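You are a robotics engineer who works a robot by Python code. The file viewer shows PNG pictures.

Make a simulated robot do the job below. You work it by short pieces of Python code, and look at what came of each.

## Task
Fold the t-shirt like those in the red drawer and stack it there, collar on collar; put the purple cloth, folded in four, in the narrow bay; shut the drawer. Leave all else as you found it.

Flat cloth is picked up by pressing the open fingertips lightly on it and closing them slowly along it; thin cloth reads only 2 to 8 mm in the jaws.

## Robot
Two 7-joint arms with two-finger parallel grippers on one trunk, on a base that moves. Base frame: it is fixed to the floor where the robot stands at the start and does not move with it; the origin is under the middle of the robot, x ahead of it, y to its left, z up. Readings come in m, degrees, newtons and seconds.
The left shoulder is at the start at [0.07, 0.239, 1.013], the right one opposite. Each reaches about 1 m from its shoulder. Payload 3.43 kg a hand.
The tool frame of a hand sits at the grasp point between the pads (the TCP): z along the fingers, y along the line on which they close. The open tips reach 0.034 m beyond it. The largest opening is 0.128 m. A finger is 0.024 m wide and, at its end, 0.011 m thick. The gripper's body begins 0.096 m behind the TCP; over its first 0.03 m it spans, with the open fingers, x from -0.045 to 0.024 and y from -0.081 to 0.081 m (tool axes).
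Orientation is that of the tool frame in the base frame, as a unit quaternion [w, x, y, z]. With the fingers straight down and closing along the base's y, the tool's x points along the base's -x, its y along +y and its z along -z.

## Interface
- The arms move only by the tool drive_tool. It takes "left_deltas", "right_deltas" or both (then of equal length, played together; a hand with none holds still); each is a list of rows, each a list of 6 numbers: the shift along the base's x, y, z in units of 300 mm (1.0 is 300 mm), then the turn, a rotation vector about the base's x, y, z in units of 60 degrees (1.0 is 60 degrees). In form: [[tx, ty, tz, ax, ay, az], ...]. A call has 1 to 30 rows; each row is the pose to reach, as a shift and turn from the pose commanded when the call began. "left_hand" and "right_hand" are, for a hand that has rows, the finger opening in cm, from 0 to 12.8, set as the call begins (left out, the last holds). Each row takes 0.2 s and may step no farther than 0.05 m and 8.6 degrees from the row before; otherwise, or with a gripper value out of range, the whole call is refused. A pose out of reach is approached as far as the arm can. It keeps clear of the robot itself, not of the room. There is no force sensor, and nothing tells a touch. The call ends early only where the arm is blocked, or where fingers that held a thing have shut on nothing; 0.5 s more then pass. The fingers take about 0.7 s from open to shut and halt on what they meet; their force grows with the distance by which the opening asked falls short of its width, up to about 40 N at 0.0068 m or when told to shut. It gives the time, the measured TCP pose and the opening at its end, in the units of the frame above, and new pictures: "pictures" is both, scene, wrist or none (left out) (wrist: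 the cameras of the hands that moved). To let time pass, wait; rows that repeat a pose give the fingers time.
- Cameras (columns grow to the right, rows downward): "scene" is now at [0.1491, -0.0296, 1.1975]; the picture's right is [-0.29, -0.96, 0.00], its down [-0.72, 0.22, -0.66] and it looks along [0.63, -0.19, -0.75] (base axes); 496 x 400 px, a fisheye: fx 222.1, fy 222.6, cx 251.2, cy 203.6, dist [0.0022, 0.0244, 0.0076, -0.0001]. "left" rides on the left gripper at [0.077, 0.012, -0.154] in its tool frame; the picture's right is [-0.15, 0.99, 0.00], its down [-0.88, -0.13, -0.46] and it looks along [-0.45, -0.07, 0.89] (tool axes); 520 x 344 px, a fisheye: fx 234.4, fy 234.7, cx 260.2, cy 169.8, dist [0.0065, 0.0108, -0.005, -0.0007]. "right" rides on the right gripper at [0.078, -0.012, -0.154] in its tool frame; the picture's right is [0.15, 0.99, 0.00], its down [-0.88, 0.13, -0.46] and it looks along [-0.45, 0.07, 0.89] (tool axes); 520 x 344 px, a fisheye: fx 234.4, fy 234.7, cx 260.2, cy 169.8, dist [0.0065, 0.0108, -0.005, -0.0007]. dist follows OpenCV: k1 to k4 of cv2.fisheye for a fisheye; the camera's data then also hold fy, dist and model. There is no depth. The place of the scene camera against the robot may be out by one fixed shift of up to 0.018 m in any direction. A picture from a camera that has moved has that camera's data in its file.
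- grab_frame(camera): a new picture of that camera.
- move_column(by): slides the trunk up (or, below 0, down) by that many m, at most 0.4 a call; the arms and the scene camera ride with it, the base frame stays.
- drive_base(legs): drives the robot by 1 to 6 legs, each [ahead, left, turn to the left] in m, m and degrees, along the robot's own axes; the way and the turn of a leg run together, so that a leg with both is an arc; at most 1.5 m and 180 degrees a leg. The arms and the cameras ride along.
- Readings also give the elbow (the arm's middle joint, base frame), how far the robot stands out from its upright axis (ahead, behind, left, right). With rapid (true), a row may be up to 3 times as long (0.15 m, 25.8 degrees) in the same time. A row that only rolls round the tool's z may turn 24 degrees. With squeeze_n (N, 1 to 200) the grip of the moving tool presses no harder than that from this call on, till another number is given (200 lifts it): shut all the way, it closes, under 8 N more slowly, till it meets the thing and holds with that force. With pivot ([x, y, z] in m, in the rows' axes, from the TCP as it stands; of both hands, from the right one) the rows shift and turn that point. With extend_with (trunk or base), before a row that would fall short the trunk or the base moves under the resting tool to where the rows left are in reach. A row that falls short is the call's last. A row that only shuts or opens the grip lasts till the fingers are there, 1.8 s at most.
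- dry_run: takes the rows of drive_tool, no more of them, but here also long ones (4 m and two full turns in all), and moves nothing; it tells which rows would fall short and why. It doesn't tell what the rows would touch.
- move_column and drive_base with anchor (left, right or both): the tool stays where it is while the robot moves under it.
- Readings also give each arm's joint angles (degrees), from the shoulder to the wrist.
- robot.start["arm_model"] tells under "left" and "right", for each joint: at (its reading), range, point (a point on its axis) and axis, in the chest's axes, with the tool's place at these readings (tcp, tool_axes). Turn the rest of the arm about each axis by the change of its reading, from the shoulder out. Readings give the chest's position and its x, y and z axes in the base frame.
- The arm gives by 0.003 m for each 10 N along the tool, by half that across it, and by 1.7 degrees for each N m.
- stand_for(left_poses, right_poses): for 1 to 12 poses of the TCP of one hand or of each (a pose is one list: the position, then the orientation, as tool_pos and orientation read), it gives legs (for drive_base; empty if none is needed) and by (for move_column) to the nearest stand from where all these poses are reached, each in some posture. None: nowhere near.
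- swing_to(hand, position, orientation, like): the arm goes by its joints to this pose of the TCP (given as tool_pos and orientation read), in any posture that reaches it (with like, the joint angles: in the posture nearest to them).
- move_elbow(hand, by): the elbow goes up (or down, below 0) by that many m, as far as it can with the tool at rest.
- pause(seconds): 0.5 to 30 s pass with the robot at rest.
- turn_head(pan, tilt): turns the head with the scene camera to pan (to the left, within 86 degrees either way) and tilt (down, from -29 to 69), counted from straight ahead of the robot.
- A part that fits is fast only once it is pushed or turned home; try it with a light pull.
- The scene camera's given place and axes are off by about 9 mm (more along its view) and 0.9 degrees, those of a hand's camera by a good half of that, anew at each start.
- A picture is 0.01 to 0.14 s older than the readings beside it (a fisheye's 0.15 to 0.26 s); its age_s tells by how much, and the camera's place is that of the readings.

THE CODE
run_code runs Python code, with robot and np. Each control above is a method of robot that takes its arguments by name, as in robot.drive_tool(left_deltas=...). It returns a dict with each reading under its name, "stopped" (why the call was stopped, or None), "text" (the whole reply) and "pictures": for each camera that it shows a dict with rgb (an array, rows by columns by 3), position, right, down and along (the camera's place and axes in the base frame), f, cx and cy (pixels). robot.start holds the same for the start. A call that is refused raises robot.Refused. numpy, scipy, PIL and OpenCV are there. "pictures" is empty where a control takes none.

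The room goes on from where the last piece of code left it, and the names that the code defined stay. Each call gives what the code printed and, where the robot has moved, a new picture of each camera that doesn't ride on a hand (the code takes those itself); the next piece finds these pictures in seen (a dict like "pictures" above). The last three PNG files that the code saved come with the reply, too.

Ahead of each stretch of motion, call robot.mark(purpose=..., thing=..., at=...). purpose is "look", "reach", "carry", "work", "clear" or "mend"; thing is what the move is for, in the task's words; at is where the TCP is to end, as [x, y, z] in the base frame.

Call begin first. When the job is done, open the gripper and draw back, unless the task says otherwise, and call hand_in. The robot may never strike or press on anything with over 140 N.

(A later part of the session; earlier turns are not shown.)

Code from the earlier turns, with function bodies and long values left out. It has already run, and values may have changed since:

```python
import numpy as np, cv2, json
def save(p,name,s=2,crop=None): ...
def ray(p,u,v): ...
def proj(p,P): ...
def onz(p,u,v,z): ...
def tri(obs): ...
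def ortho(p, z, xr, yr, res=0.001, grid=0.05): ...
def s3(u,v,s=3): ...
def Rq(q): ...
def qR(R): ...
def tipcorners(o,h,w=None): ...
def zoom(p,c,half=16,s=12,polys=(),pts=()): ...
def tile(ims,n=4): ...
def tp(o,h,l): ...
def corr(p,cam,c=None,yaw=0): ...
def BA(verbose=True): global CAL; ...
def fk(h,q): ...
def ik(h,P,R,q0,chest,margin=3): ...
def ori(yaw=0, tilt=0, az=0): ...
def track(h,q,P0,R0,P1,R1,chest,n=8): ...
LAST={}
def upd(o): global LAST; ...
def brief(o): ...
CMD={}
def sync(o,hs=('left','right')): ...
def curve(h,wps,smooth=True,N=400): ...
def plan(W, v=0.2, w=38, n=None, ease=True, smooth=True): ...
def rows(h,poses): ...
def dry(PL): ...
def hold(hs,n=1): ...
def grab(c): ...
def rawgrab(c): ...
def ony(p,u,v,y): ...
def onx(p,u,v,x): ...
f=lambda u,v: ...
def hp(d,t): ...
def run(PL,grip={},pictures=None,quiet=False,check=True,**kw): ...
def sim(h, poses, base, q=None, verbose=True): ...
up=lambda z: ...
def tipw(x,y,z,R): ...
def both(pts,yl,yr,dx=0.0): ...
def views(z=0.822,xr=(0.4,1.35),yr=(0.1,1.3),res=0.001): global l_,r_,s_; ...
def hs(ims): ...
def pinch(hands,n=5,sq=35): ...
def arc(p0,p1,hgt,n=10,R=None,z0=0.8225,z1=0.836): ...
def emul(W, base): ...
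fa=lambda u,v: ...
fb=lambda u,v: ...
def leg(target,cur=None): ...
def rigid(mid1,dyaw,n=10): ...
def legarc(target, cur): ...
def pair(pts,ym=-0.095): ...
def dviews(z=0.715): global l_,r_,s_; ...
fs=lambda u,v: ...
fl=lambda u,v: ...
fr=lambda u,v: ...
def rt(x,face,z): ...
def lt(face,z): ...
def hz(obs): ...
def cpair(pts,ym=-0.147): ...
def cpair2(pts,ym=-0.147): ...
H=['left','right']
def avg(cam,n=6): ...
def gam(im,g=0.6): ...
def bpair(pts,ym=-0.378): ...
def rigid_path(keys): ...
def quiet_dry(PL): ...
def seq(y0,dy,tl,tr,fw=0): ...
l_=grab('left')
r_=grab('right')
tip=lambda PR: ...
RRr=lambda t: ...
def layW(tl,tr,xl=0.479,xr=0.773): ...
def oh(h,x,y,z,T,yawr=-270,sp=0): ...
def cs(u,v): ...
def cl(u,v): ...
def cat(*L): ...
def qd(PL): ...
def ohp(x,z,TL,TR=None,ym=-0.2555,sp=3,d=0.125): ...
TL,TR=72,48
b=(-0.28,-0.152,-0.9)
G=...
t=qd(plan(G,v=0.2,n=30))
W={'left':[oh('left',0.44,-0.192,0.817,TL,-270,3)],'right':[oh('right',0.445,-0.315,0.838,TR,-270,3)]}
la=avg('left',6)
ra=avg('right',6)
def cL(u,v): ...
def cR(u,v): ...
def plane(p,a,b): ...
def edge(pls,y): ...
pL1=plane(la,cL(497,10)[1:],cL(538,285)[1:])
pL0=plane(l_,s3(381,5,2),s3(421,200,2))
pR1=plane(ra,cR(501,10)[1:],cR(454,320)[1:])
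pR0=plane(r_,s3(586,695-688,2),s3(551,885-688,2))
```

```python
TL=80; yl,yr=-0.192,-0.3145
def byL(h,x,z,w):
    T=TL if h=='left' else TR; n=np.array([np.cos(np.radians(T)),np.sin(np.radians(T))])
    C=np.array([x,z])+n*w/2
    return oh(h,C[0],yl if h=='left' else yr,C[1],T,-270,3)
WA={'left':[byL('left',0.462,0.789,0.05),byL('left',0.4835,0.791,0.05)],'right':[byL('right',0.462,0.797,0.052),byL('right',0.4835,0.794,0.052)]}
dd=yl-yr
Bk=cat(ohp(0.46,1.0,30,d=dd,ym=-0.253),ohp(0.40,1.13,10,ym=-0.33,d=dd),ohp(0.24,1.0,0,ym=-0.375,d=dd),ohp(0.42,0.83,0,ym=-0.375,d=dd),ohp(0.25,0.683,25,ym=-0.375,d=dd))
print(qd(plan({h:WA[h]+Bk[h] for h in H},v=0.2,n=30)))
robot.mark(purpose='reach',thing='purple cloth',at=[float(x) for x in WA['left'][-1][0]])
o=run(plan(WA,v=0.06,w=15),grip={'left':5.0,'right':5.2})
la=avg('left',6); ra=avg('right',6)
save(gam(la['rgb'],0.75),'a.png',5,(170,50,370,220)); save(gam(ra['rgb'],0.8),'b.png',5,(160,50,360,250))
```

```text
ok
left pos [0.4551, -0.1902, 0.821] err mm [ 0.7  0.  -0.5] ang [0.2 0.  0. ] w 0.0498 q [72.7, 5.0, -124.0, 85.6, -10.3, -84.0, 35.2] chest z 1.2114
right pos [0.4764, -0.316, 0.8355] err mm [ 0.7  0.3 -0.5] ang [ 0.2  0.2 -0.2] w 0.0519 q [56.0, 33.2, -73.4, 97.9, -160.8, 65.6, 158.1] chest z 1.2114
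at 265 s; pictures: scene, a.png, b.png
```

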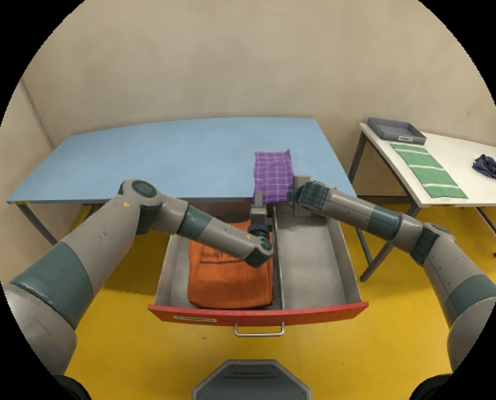

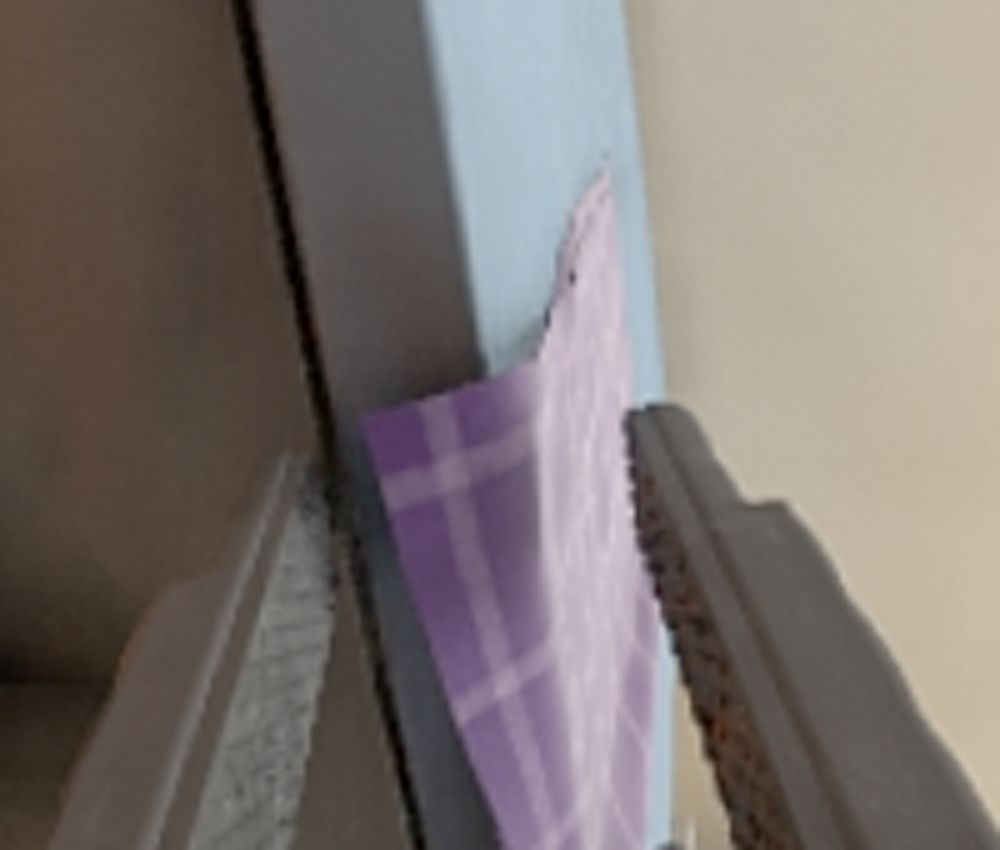

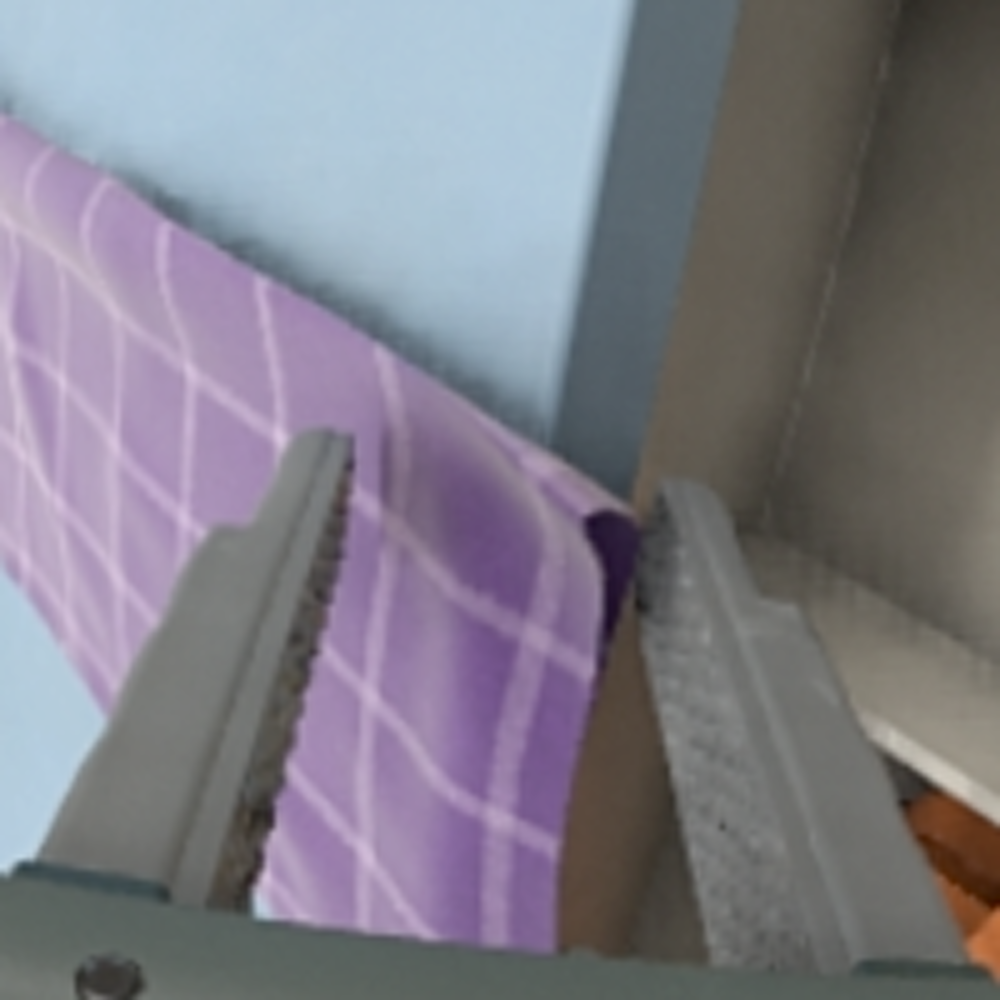

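```python
pL2=plane(la,cL(425,10)[1:],cL(483,355)[1:]); pR2=plane(ra,cR(633,10)[1:],cR(552,430)[1:])
def edge2(pls,ys):
    A=np.array([[n[0],n[2]] for o_,n in pls]); b=np.array([n@o_-n[1]*y-n[0]*0.010*(y+0.25) for (o_,n),y in zip(pls,ys)])
    s=np.linalg.lstsq(A,b,rcond=None)[0]; return s.round(4),(A@s-b).round(4)
print('top',edge2([pL0,pL1,pL2,pR0,pR1,pR2],[-0.15]*3+[-0.35]*3))
print('top R only',edge2([pR0,pR1,pR2],[-0.35]*3),'L only',edge2([pL0,pL1,pL2],[-0.15]*3))
bL=plane(la,cL(245,10)[1:],cL(333,450)[1:]); bR=plane(ra,cR(738,10)[1:],cR(637,490)[1:])
print('bottom',edge2([bL,bR],[-0.18,-0.33]))
for h,p,c in(('left',la,cL),('right',ra,cR)):
    P,R=CMD[h]; w=0.05 if h=='left' else 0.052
    for sy in(-1,1):
        q=np.array([P+R.apply([sx,sy*w/2,0.034]) for sx in(0.012,-0.012)])
        print(h,sy,q.round(4).tolist(),((proj(p,q)-([170,50] if h=='left' else [160,50]))*5+2).round().tolist())
```

```text
top (array([0.4863, 0.8201]), array([ 0.0018, -0.0014,  0.0006,  0.0004,  0.0011, -0.0004]))
top R only (array([0.4938, 0.8119]), array([ 0.0004, -0.    , -0.0003])) L only (array([0.4915, 0.8185]), array([ 0.0003, -0.0013,  0.001 ]))
bottom (array([0.489 , 0.7928]), array([-0.,  0.]))
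left -1 [[0.4841, -0.18, 0.7909], [0.4829, -0.204, 0.7911]] [[311.0, 456.0], [340.0, 587.0]]
left 1 [[0.4928, -0.18, 0.8401], [0.4916, -0.204, 0.8403]] [[619.0, 410.0], [634.0, 546.0]]
right -1 [[0.5188, -0.3265, 0.8322], [0.5178, -0.3025, 0.8331]] [[359.0, 425.0], [345.0, 552.0]]
right 1 [[0.484, -0.3265, 0.7936], [0.483, -0.3025, 0.7944]] [[659.0, 466.0], [633.0, 590.0]]
at 265 s; pictures: none, as the robot has not moved
```

```python
robot.mark(purpose='work',thing='purple cloth',at=[float(x) for x in byL('left',0.479,0.8245,0.002)[0]])
def step(Ll,Lr,wl,wr,grip=None,n=2,**kw):
    W={'left':[byL('left',*Ll,wl)],'right':[byL('right',*Lr,wr)]}
    o=run(plan(W,n=n),grip=grip or {},check=False,**kw)
    e=max(np.linalg.norm(np.array(o[h+'_tool_pos'])-CMD[h][0]) for h in H)
    assert e<0.003,e
    return o
step((0.4825,0.805),(0.479,0.803),0.05,0.052)
step((0.4805,0.8135),(0.478,0.8115),0.034,0.036,grip={'left':3.4,'right':3.6})
step((0.478,0.817),(0.476,0.818),0.018,0.02,grip={'left':1.8,'right':2.0})
la=avg('left',4); ra=avg('right',4)
save(gam(la['rgb'],0.75),'a.png',5,(170,50,370,220)); save(gam(ra['rgb'],0.8),'b.png',5,(160,50,360,250))
```

```text
left pos [0.4543, -0.1899, 0.8347] err mm [ 0.9  0.3 -0.8] ang [0.2 0.  0. ] w 0.0498 q [73.8, 5.6, -123.3, 87.6, -9.6, -84.7, 34.2] chest z 1.2121
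right pos [0.4716, -0.3164, 0.844] err mm [ 0.4 -0.1 -1. ] ang [ 0.2  0.2 -0.2] w 0.0519 q [56.8, 33.8, -74.1, 99.6, -160.3, 66.6, 158.9] chest z 1.2121
left pos [0.4512, -0.1905, 0.8353] err mm [ 1.2 -0.3 -0.8] ang [-0.2  0.1  0. ] w 0.0338 q [73.7, 5.7, -123.1, 88.2, -9.8, -85.1, 34.3] chest z 1.2121
right pos [0.4657, -0.3162, 0.8468] err mm [ 0.9  0.1 -0.8] ang [0.2 0.2 0.3] w 0.0359 q [56.7, 34.4, -73.9, 101.0, -160.1, 67.0, 158.7] chest z 1.2121
left pos [0.4473, -0.1902, 0.8311] err mm [ 1.2  0.  -0.7] ang [-0.1  0.2  0.1] w 0.0179 q [73.2, 5.7, -123.2, 88.3, -10.1, -85.5, 34.4] chest z 1.2121
right pos [0.4585, -0.3159, 0.8476] err mm [ 1.   0.4 -0.6] ang [-0.2  0.2  0.3] w 0.0197 q [56.4, 34.7, -73.9, 102.4, -160.5, 68.2, 159.0] chest z 1.2121
at 268 s; pictures: scene, a.png, b.png
```

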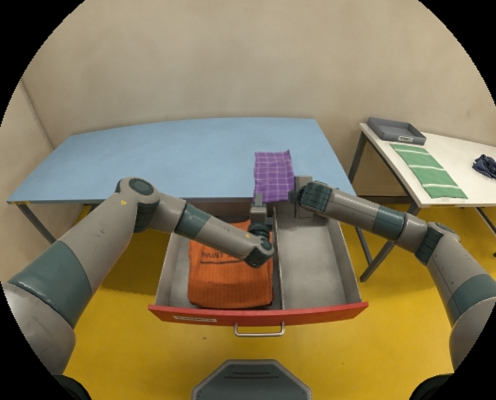

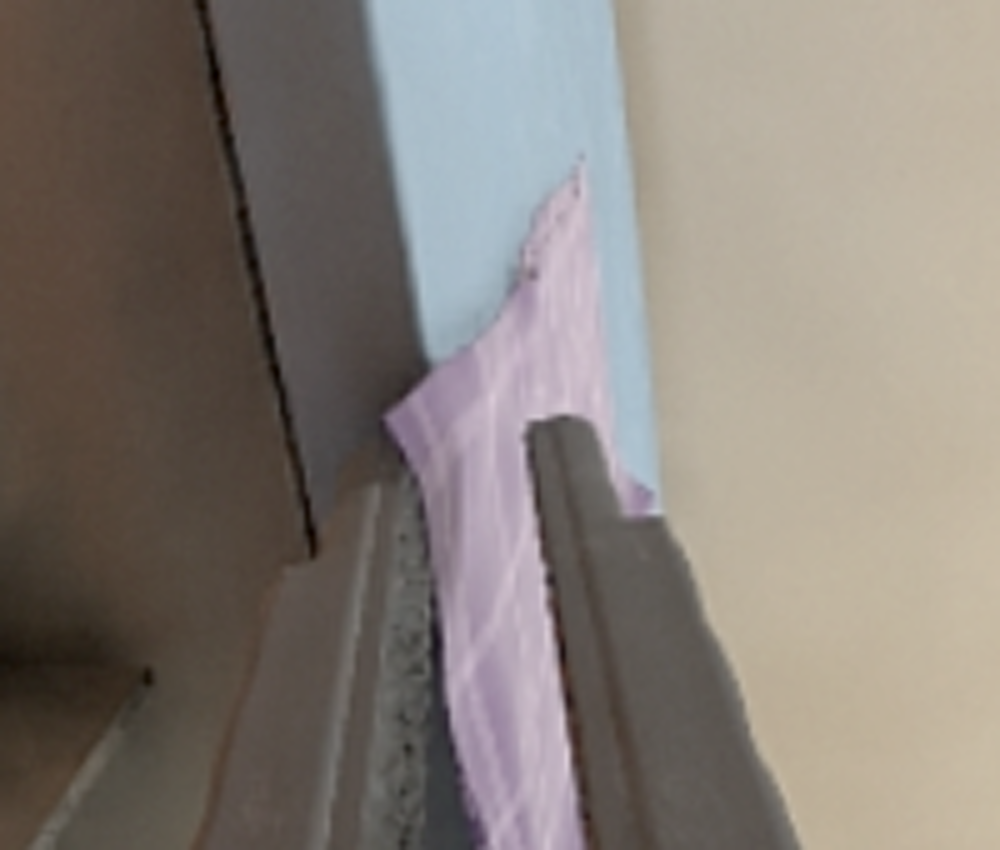

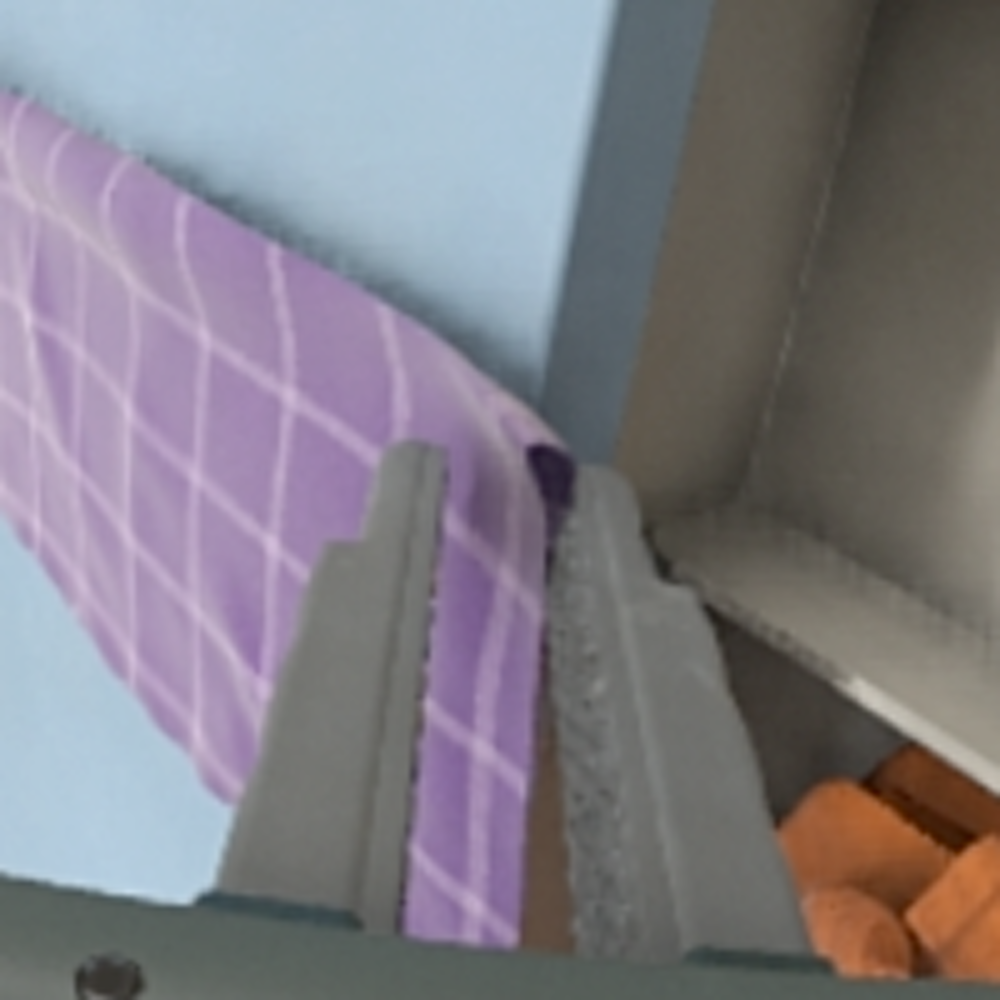

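```python
def onpad(h,ob,w,sy,off=0.001):
    P=np.array(LAST[h+'_tool_pos']);R=Rq(LAST[h+'_orientation']); o_,d=ray(*ob); ol=R.inv().apply(o_-P); dl=R.inv().apply(d)
    t=(sy*(w/2-off)-ol[1])/dl[1]; q=ol+t*dl; return 'lat %.4f depth %.4f'%(q[0],0.034-q[2])
for uv in[(412,470),(425,500),(432,550),(440,620)]: print('L',uv,onpad('left',cL(*uv),0.018,-1))
for uv in[(575,480),(565,520),(553,570),(543,620)]: print('R',uv,onpad('right',cR(*uv),0.02,1))
print('corner',tri([cL(384,416),cR(518,945)]))
la=avg('left',10); ra=avg('right',10)
save(gam(la['rgb'],0.55),'a.png',12,(225,120,300,215)); save(gam(ra['rgb'],0.7),'b.png',6,(190,120,320,290))
```

```text
L (412, 470) lat 0.0098 depth 0.0091
L (425, 500) lat -0.0004 depth -0.0032
L (432, 550) lat -0.0081 depth 0.0001
L (440, 620) lat -0.0174 depth 0.0078
R (575, 480) lat 0.0167 depth 0.0251
R (565, 520) lat 0.0089 depth 0.0224
R (553, 570) lat -0.0013 depth 0.0194
R (543, 620) lat -0.0108 depth 0.0189
corner (array([ 0.4847, -0.1833,  0.8022]), [0.01, 0.01])
at 268 s; pictures: a.png, b.png
```

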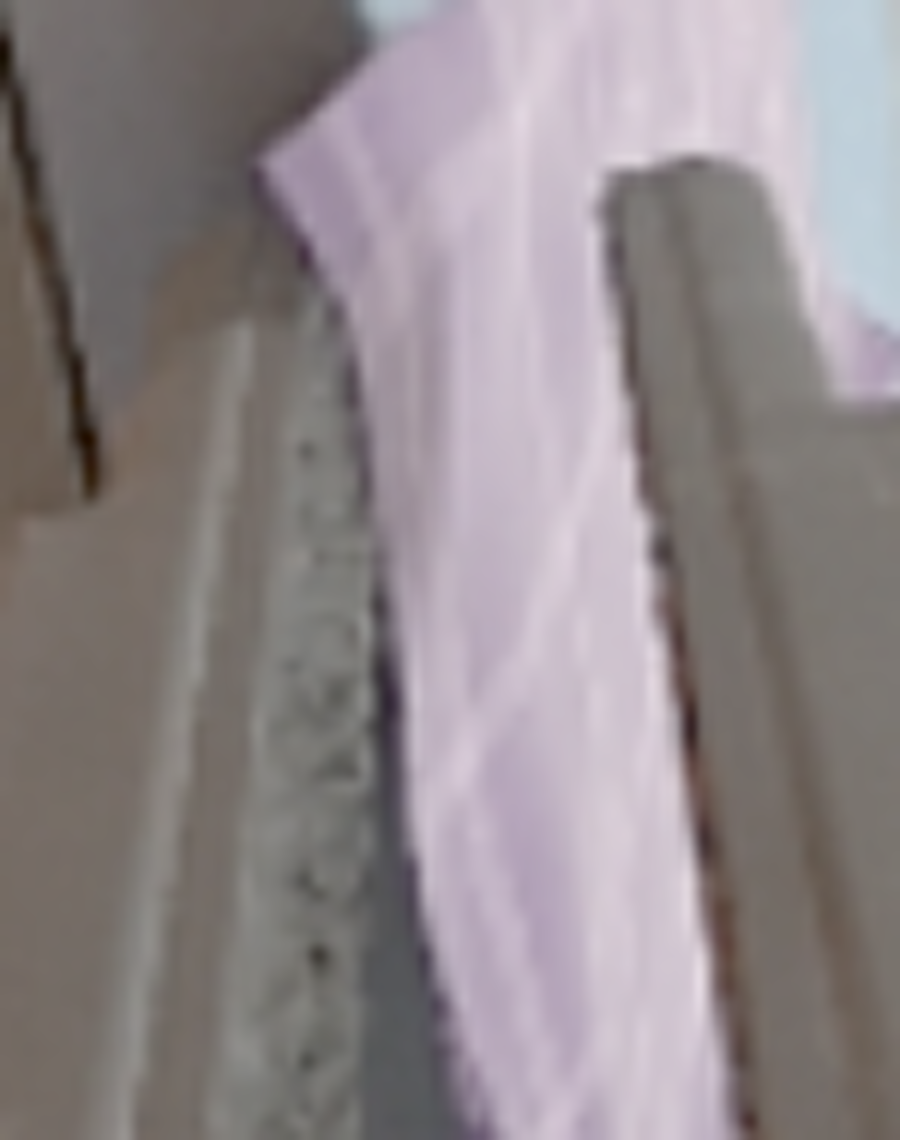

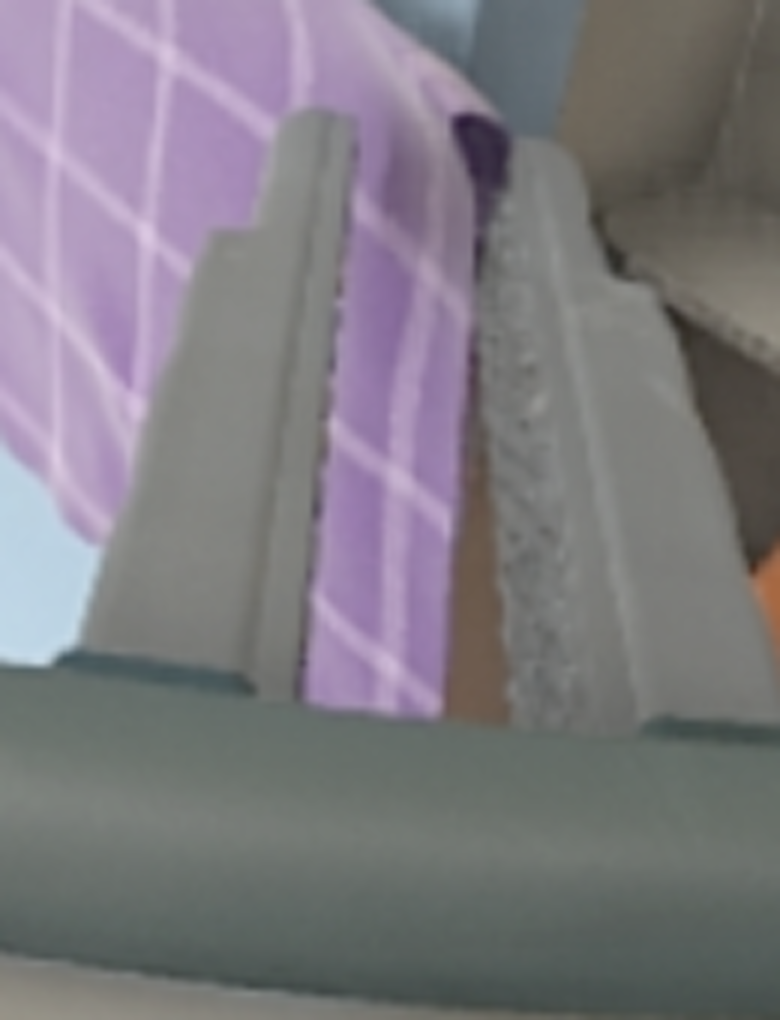

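```python
o=run(plan({'left':[byL('left',0.4822,0.8178,0.018)]},n=1),check=False)
o=run(hold(H,2),grip={'left':0,'right':0},squeeze_n=38,check=False)
la=avg('left',6); ra=avg('right',6)
save(gam(la['rgb'],0.7),'a.png',6,(190,70,340,220)); save(gam(ra['rgb'],0.8),'b.png',6,(190,90,340,240))
```

```text
left pos [0.4512, -0.19, 0.8316] err mm [ 0.9  0.2 -1. ] ang [-0.2  0.2  0.1] w 0.0179 q [73.3, 5.7, -123.1, 87.7, -10.0, -84.9, 34.3] chest z 1.2121
left pos [0.4511, -0.1896, 0.8314] err mm [ 0.8  0.6 -1.2] ang [-0.1 -0.1  0.1] w 0.002 q [73.2, 5.7, -123.2, 87.6, -10.3, -85.0, 34.4] chest z 1.2122
right pos [0.4585, -0.3161, 0.8492] err mm [1.  0.2 1. ] ang [-0.  -0.2  0.3] w 0.002 q [56.2, 34.9, -73.8, 102.6, -160.9, 68.0, 159.2] chest z 1.2122
at 270 s; pictures: scene, a.png, b.png
```

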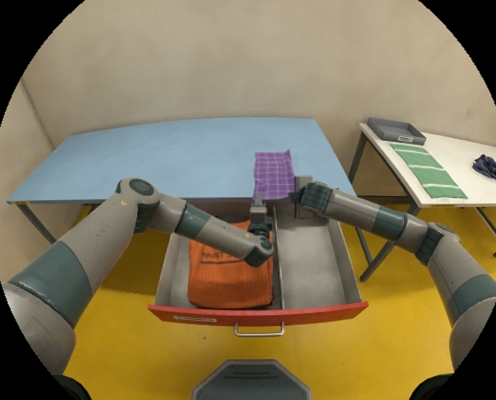

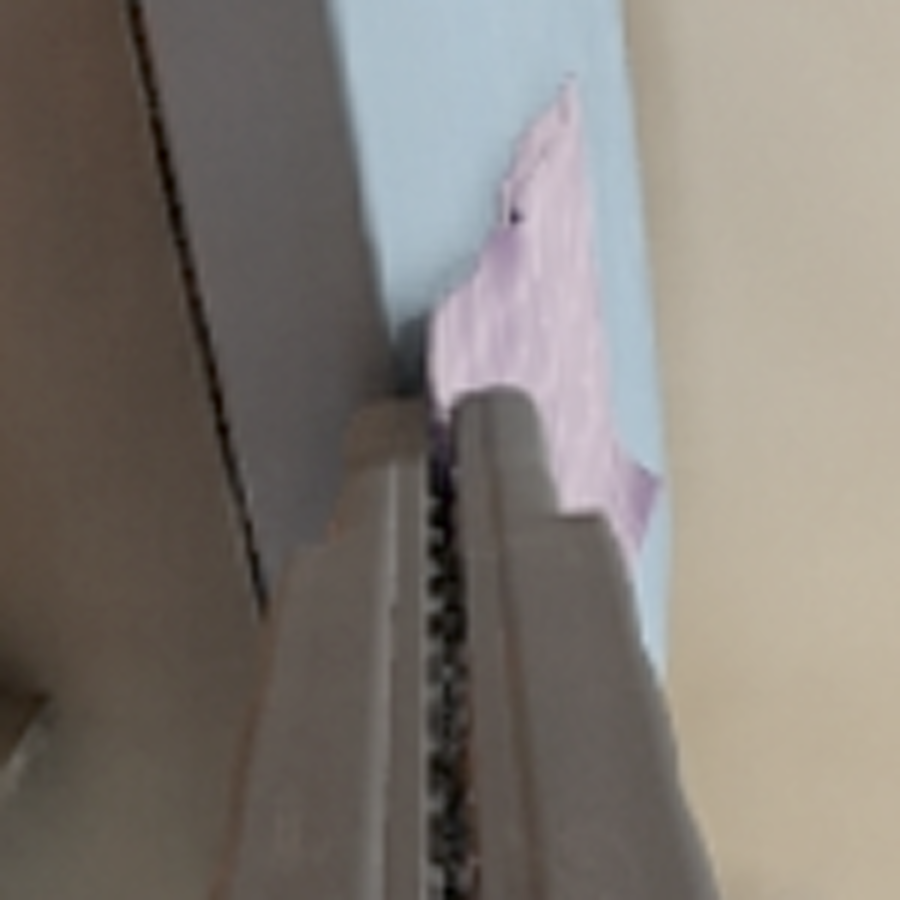

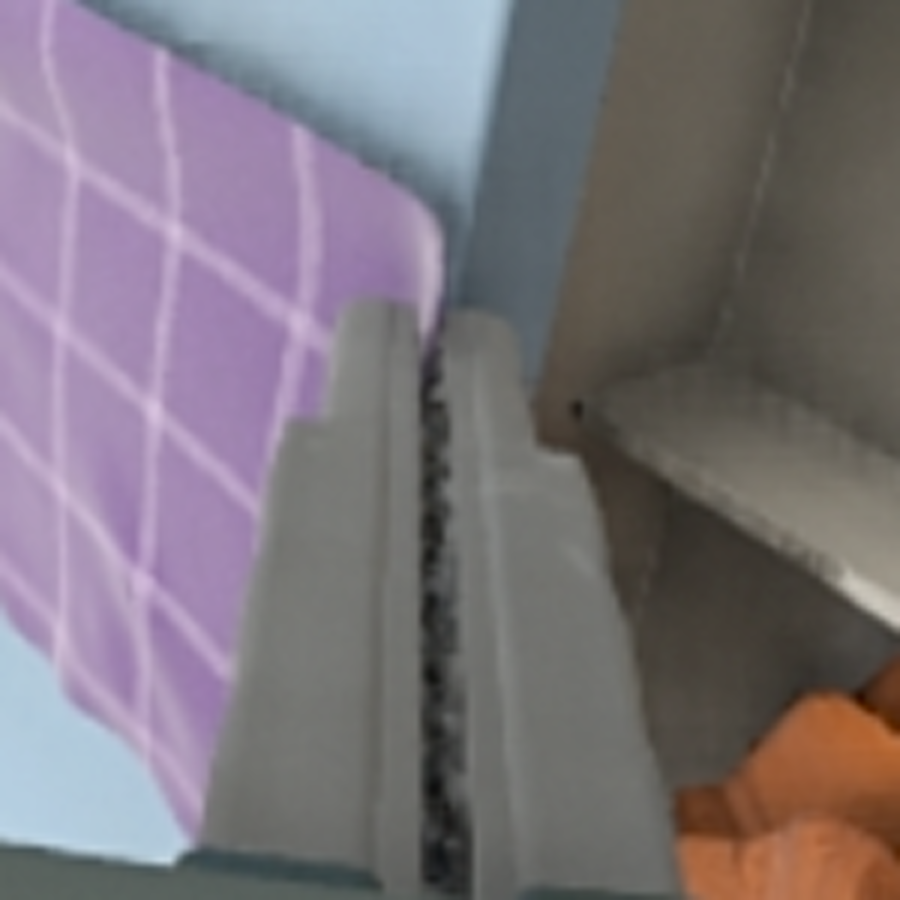

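```python
dd=yl-yr; ym0=(yl+yr)/2
W=cat(ohp(0.479,0.86,68,44,ym=ym0,d=dd),ohp(0.472,0.97,32,28,ym=ym0-0.005,d=dd))
robot.mark(purpose='carry',thing='purple cloth',at=[0.238,-0.314,0.714])
o=run(plan(W,v=0.11,w=35))
sa=avg('scene',6); la=avg('left',4); ra=avg('right',4)
save(gam(sa['rgb'],0.75),'a.png',8,(215,110,340,230))
save(gam(la['rgb'],0.75),'b.png',4,(130,20,390,240)); save(gam(ra['rgb'],0.8),'c.png',4,(130,20,390,240))
```

```text
left pos [0.4552, -0.1954, 0.9976] err mm [ 1.2 -0.2 -1.2] ang [ 0.1 -0.1 -0.2] w 0.002 q [97.0, 11.2, -102.1, 89.2, 64.6, -71.3, -5.3] chest z 1.2122
right pos [0.4566, -0.3213, 0.9994] err mm [ 0.5 -0.  -0.6] ang [0.  0.3 0.2] w 0.002 q [74.8, 32.5, -67.1, 98.0, -123.6, 88.5, 146.7] chest z 1.2122
at 272 s; pictures: scene, a.png, b.png, c.png
```

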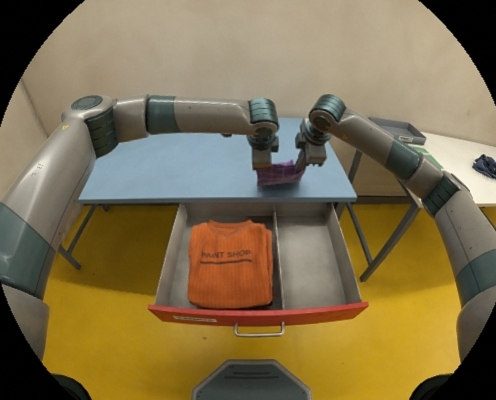

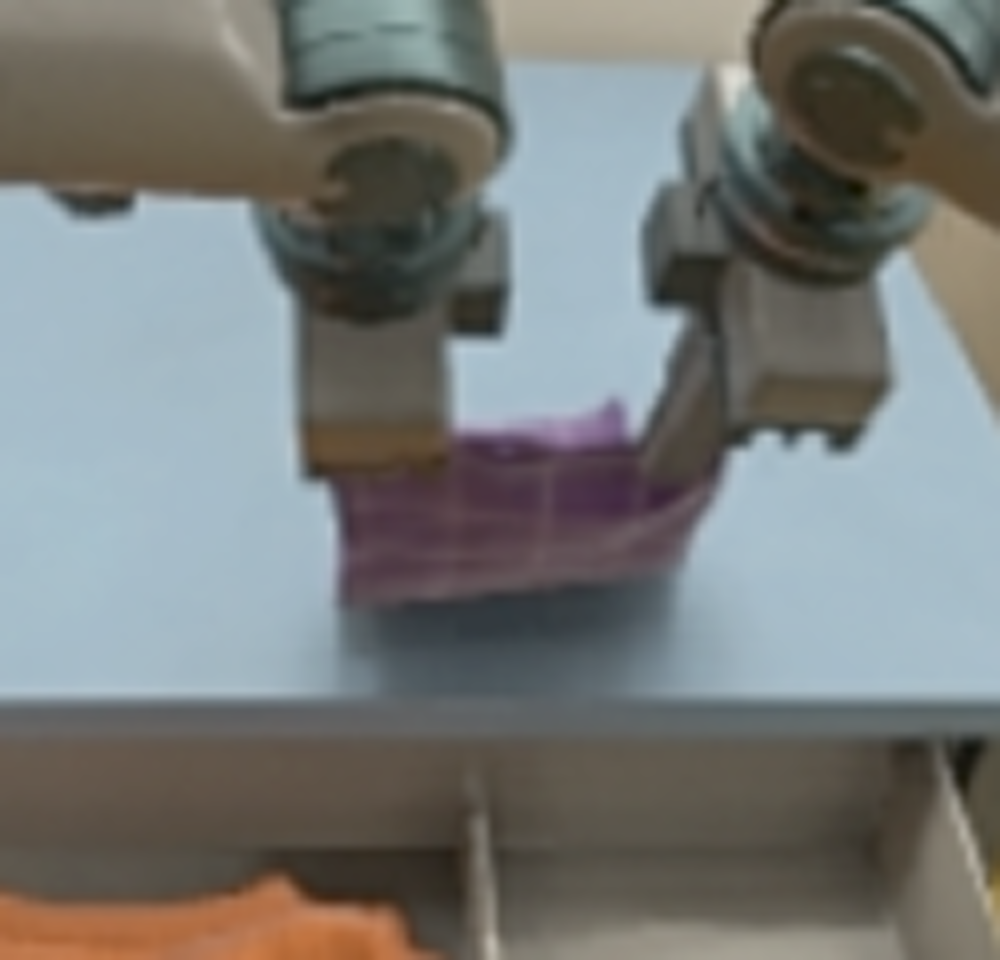

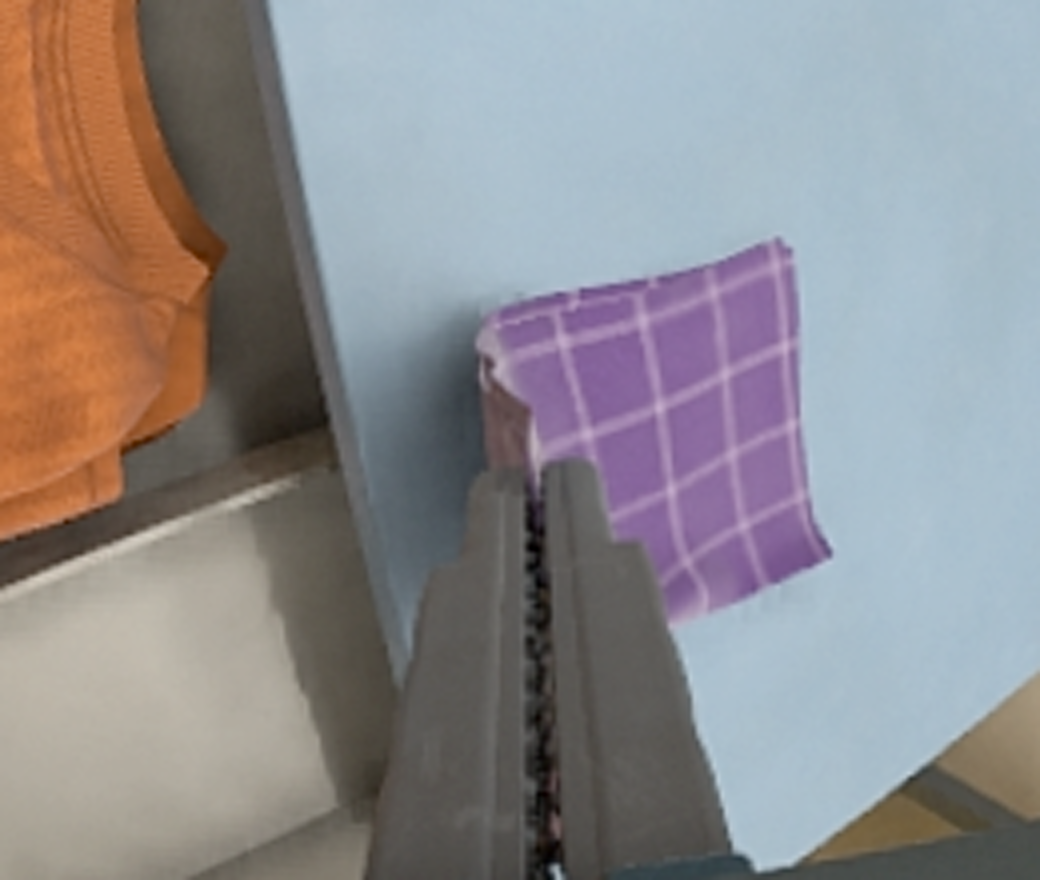

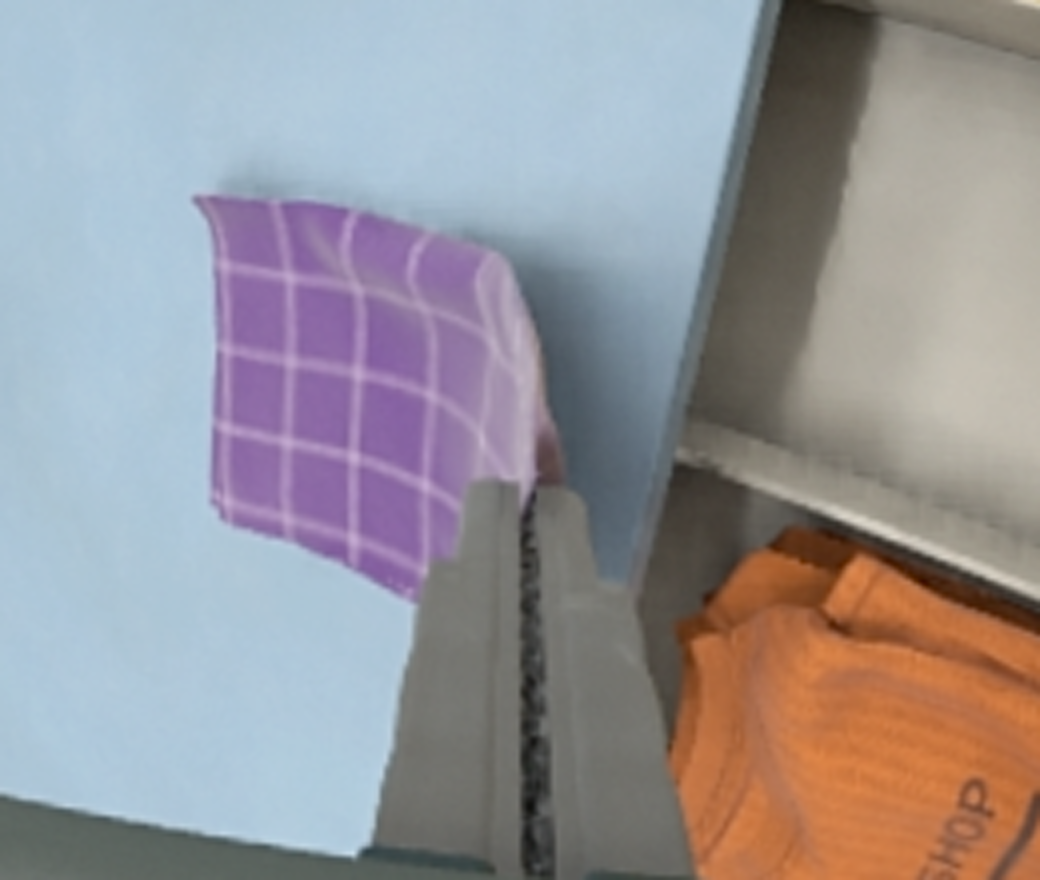

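```python
YB=-0.374
W=cat(ohp(0.455,1.07,18,ym=-0.29,d=dd),ohp(0.40,1.145,8,ym=-0.345,d=dd),ohp(0.295,1.105,2,ym=YB,d=dd),ohp(0.24,1.015,0,ym=YB,d=dd))
o=run(plan(W,v=0.13,w=35))
sa=avg('scene',6); la=avg('left',4); ra=avg('right',4)
save(gam(sa['rgb'],0.75),'a.png',6,(230,150,400,330))
save(gam(la['rgb'],0.75),'b.png',4,(130,20,390,240)); save(gam(ra['rgb'],0.8),'c.png',4,(130,20,390,240))
```

```text
left pos [0.2412, -0.3113, 1.0482] err mm [ 1.2 -0.3 -0.8] ang [ 0.2 -0.1  0.2] w 0.002 q [99.9, -1.2, -90.6, 90.2, 99.5, -86.2, 2.3] chest z 1.2126
right pos [0.2406, -0.4375, 1.0483] err mm [ 0.6 -0.5 -0.7] ang [0.1 0.2 0. ] w 0.002 q [96.2, 55.4, -85.9, 118.0, -81.2, 93.7, 152.4] chest z 1.2126
at 277 s; pictures: scene, a.png, b.png, c.png
```

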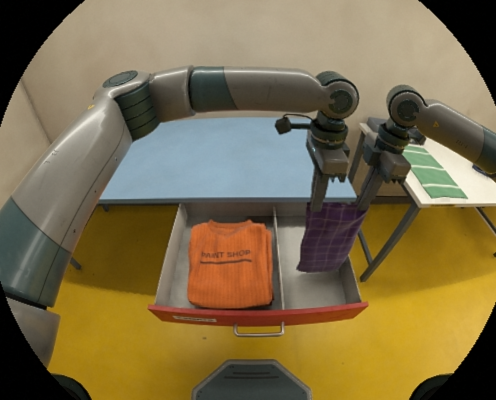

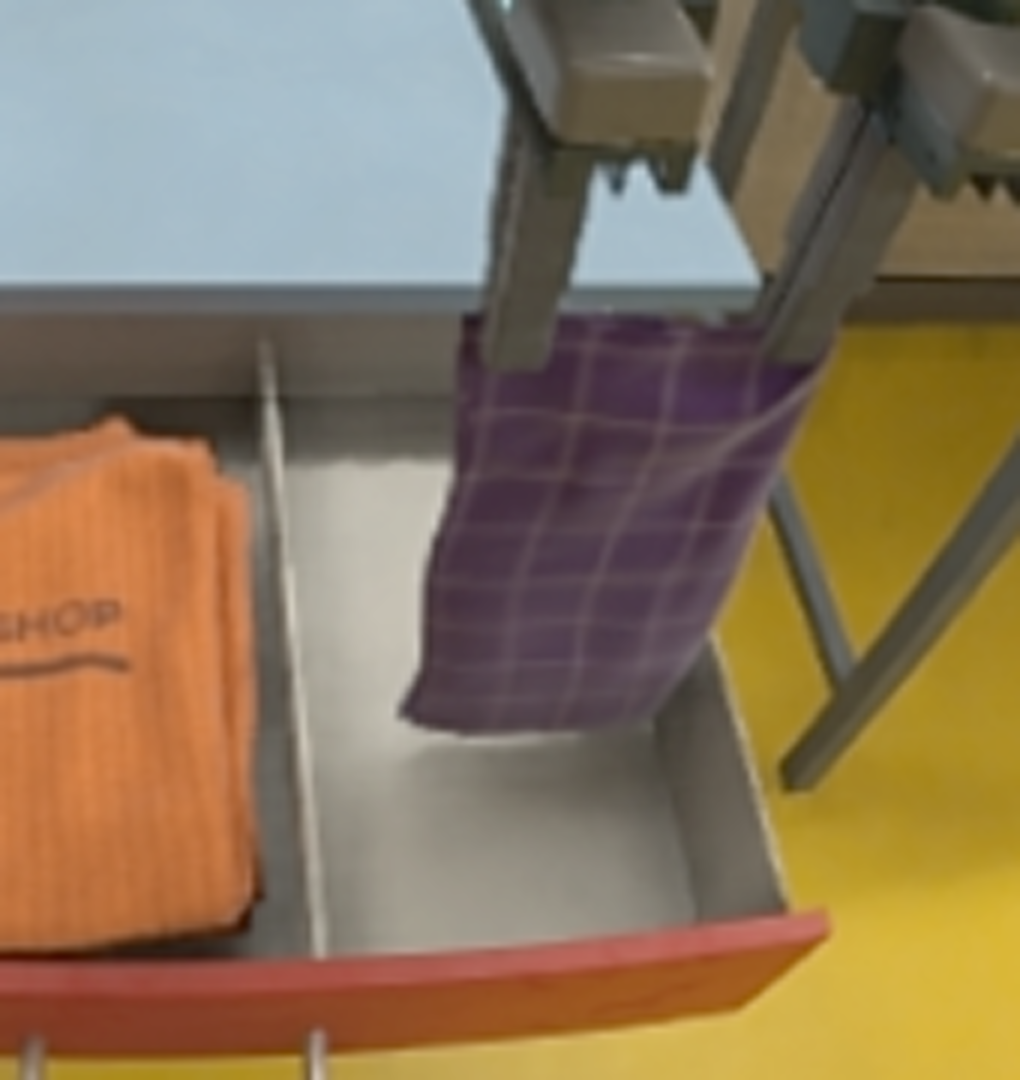

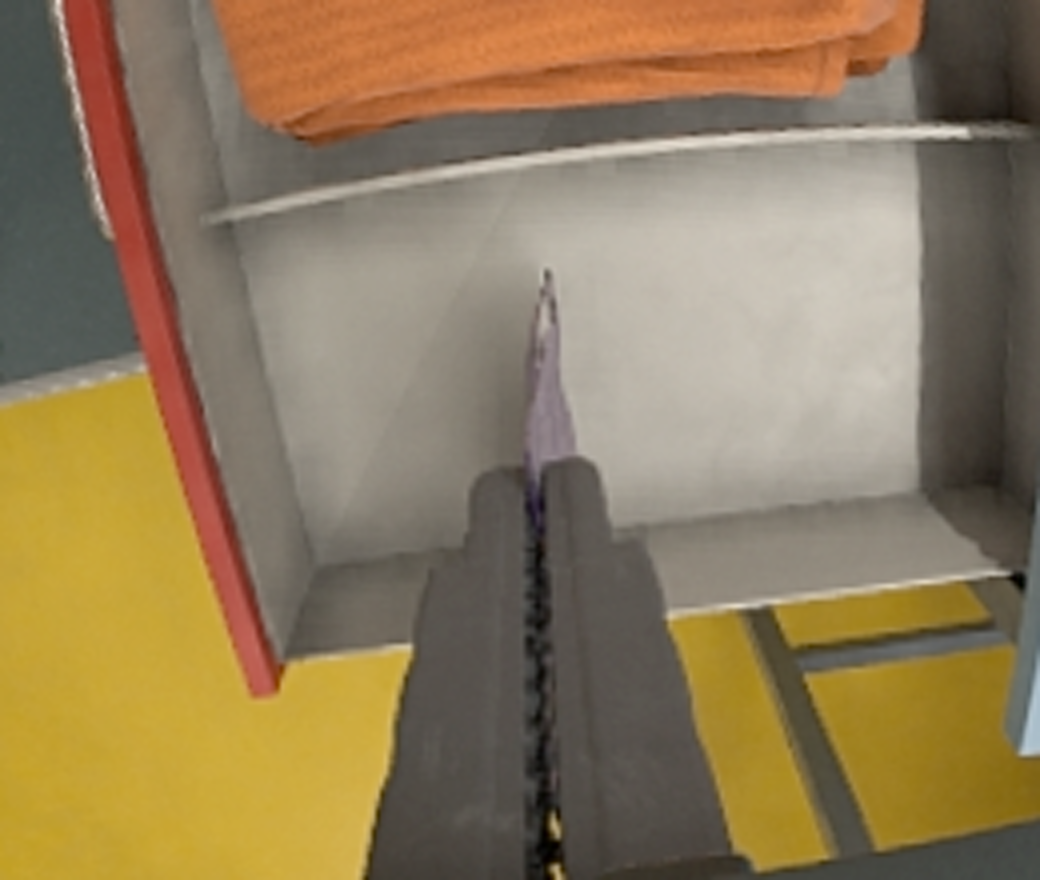

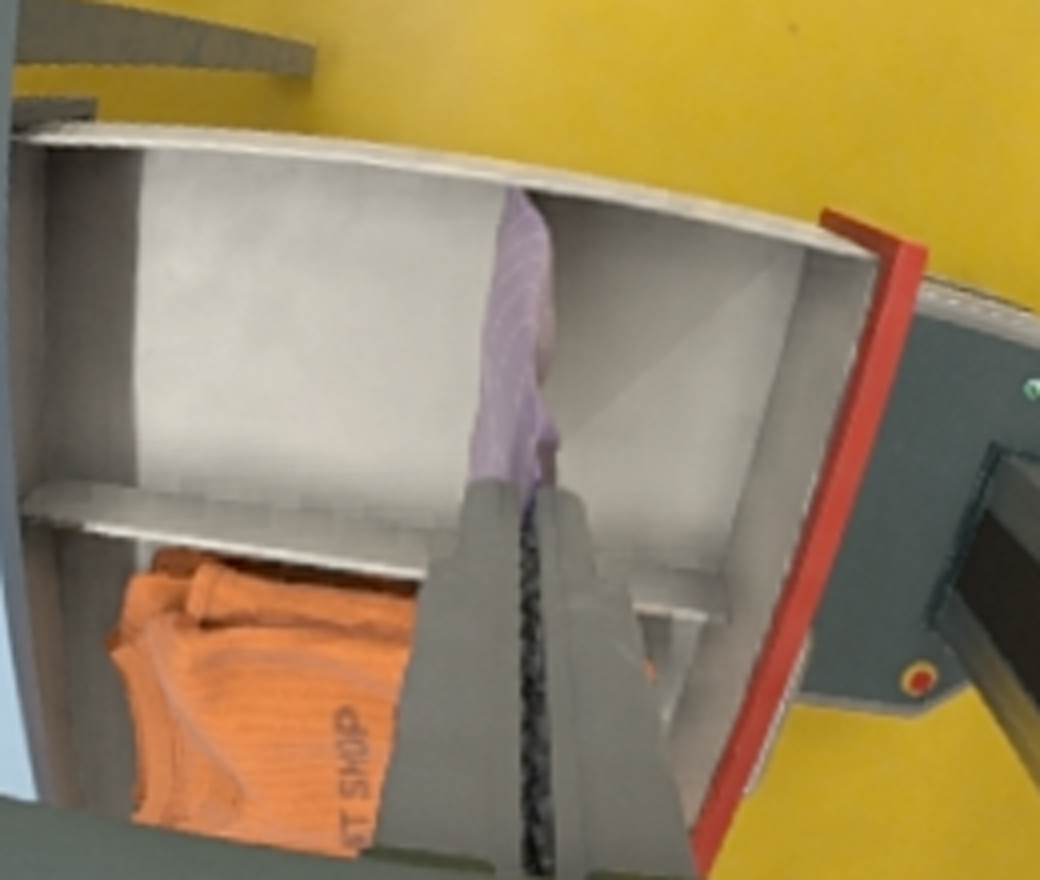

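```python
def cS(u,v): a=s3(u,v,6); return (sa,a[0]+230,a[1]+150)
def cL(u,v): a=s3(u,v,4); return (la,a[0]+130,a[1]+20)
def cR(u,v): a=s3(u,v,4); return (ra,a[0]+130,a[1]+20)
print('bl',tri([cS(400,716),cL(547,270)]),'br',tri([cS(655,715),cR(515,187)]))
print('floor corner near right',tri([cS(695,915),cL(316,568)]),onz(*cL(316,568),0.665),'far right',onz(*cL(920,493),0.665))
print('divider foot',onz(*cR(722,572),0.665),onz(*cR(140,487),0.665),onz(*cR(400,518),0.665))
print('shadow corner',tri([cL(920,493),cS(560,462)]))
print('divider top near',tri([cL(207,218),cR(722,617)]),'front top corner',tri([cL(252,695),cR(925,248),cS(828,932)]))
```

```text
bl (array([ 0.2502, -0.3192,  0.6958]), [0.0005, 0.0005]) br (array([ 0.2473, -0.4804,  0.6835]), [0.0037, 0.0037])
floor corner near right (array([ 0.0984, -0.4566,  0.7287]), [0.0003, 0.0003]) [ 0.07750207 -0.48723644  0.665     ] far right [ 0.47022807 -0.49105821  0.665     ]
divider foot [ 0.07901269 -0.25767728  0.665     ] [ 0.46474646 -0.26196871  0.665     ] [ 0.29089302 -0.2635711   0.665     ]
shadow corner (array([ 0.469 , -0.4835,  0.6612]), [0.0085, 0.0085])
divider top near (array([ 0.0876, -0.2554,  0.7211]), [0.0015, 0.0015]) front top corner (array([ 0.061 , -0.4993,  0.7851]), [0.0006, 0.0011, 0.0009])
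at 277 s; pictures: none, as the robot has not moved
```

```python
P=[(0.243,0.995,0,-0.353),(0.275,0.96,0,-0.353),(0.33,0.905,0,-0.357),(0.395,0.84,0,-0.362),(0.385,0.808,4,-0.365),(0.335,0.778,12,-0.37),(0.29,0.735,20,-0.375)]
W=cat(*[ohp(x,z,T,ym=y,d=dd) for x,z,T,y in P])
robot.mark(purpose='work',thing='purple cloth',at=[0.248,-0.315,0.714])
o=run(plan(W,v=0.10,w=25))
sa=avg('scene',6); la=avg('left',4); ra=avg('right',4)
save(gam(sa['rgb'],0.75),'a.png',8,(260,200,380,320))
save(gam(la['rgb'],0.75),'b.png',4,(130,20,390,240)); save(gam(ra['rgb'],0.8),'c.png',4,(130,20,390,240))
```

```text
left pos [0.2792, -0.3122, 0.7666] err mm [ 0.8 -0.2 -0.3] ang [0.  0.1 0.2] w 0.002 q [80.0, -5.5, -113.8, 88.1, 58.1, -68.6, 16.6] chest z 1.2123
right pos [0.2794, -0.4379, 0.7668] err mm [ 1.   0.1 -0.1] ang [ 0.1  0.3 -0.1] w 0.002 q [67.1, 54.7, -97.4, 116.0, -132.9, 62.9, 161.8] chest z 1.2123
at 282 s; pictures: scene, a.png, b.png, c.png
```

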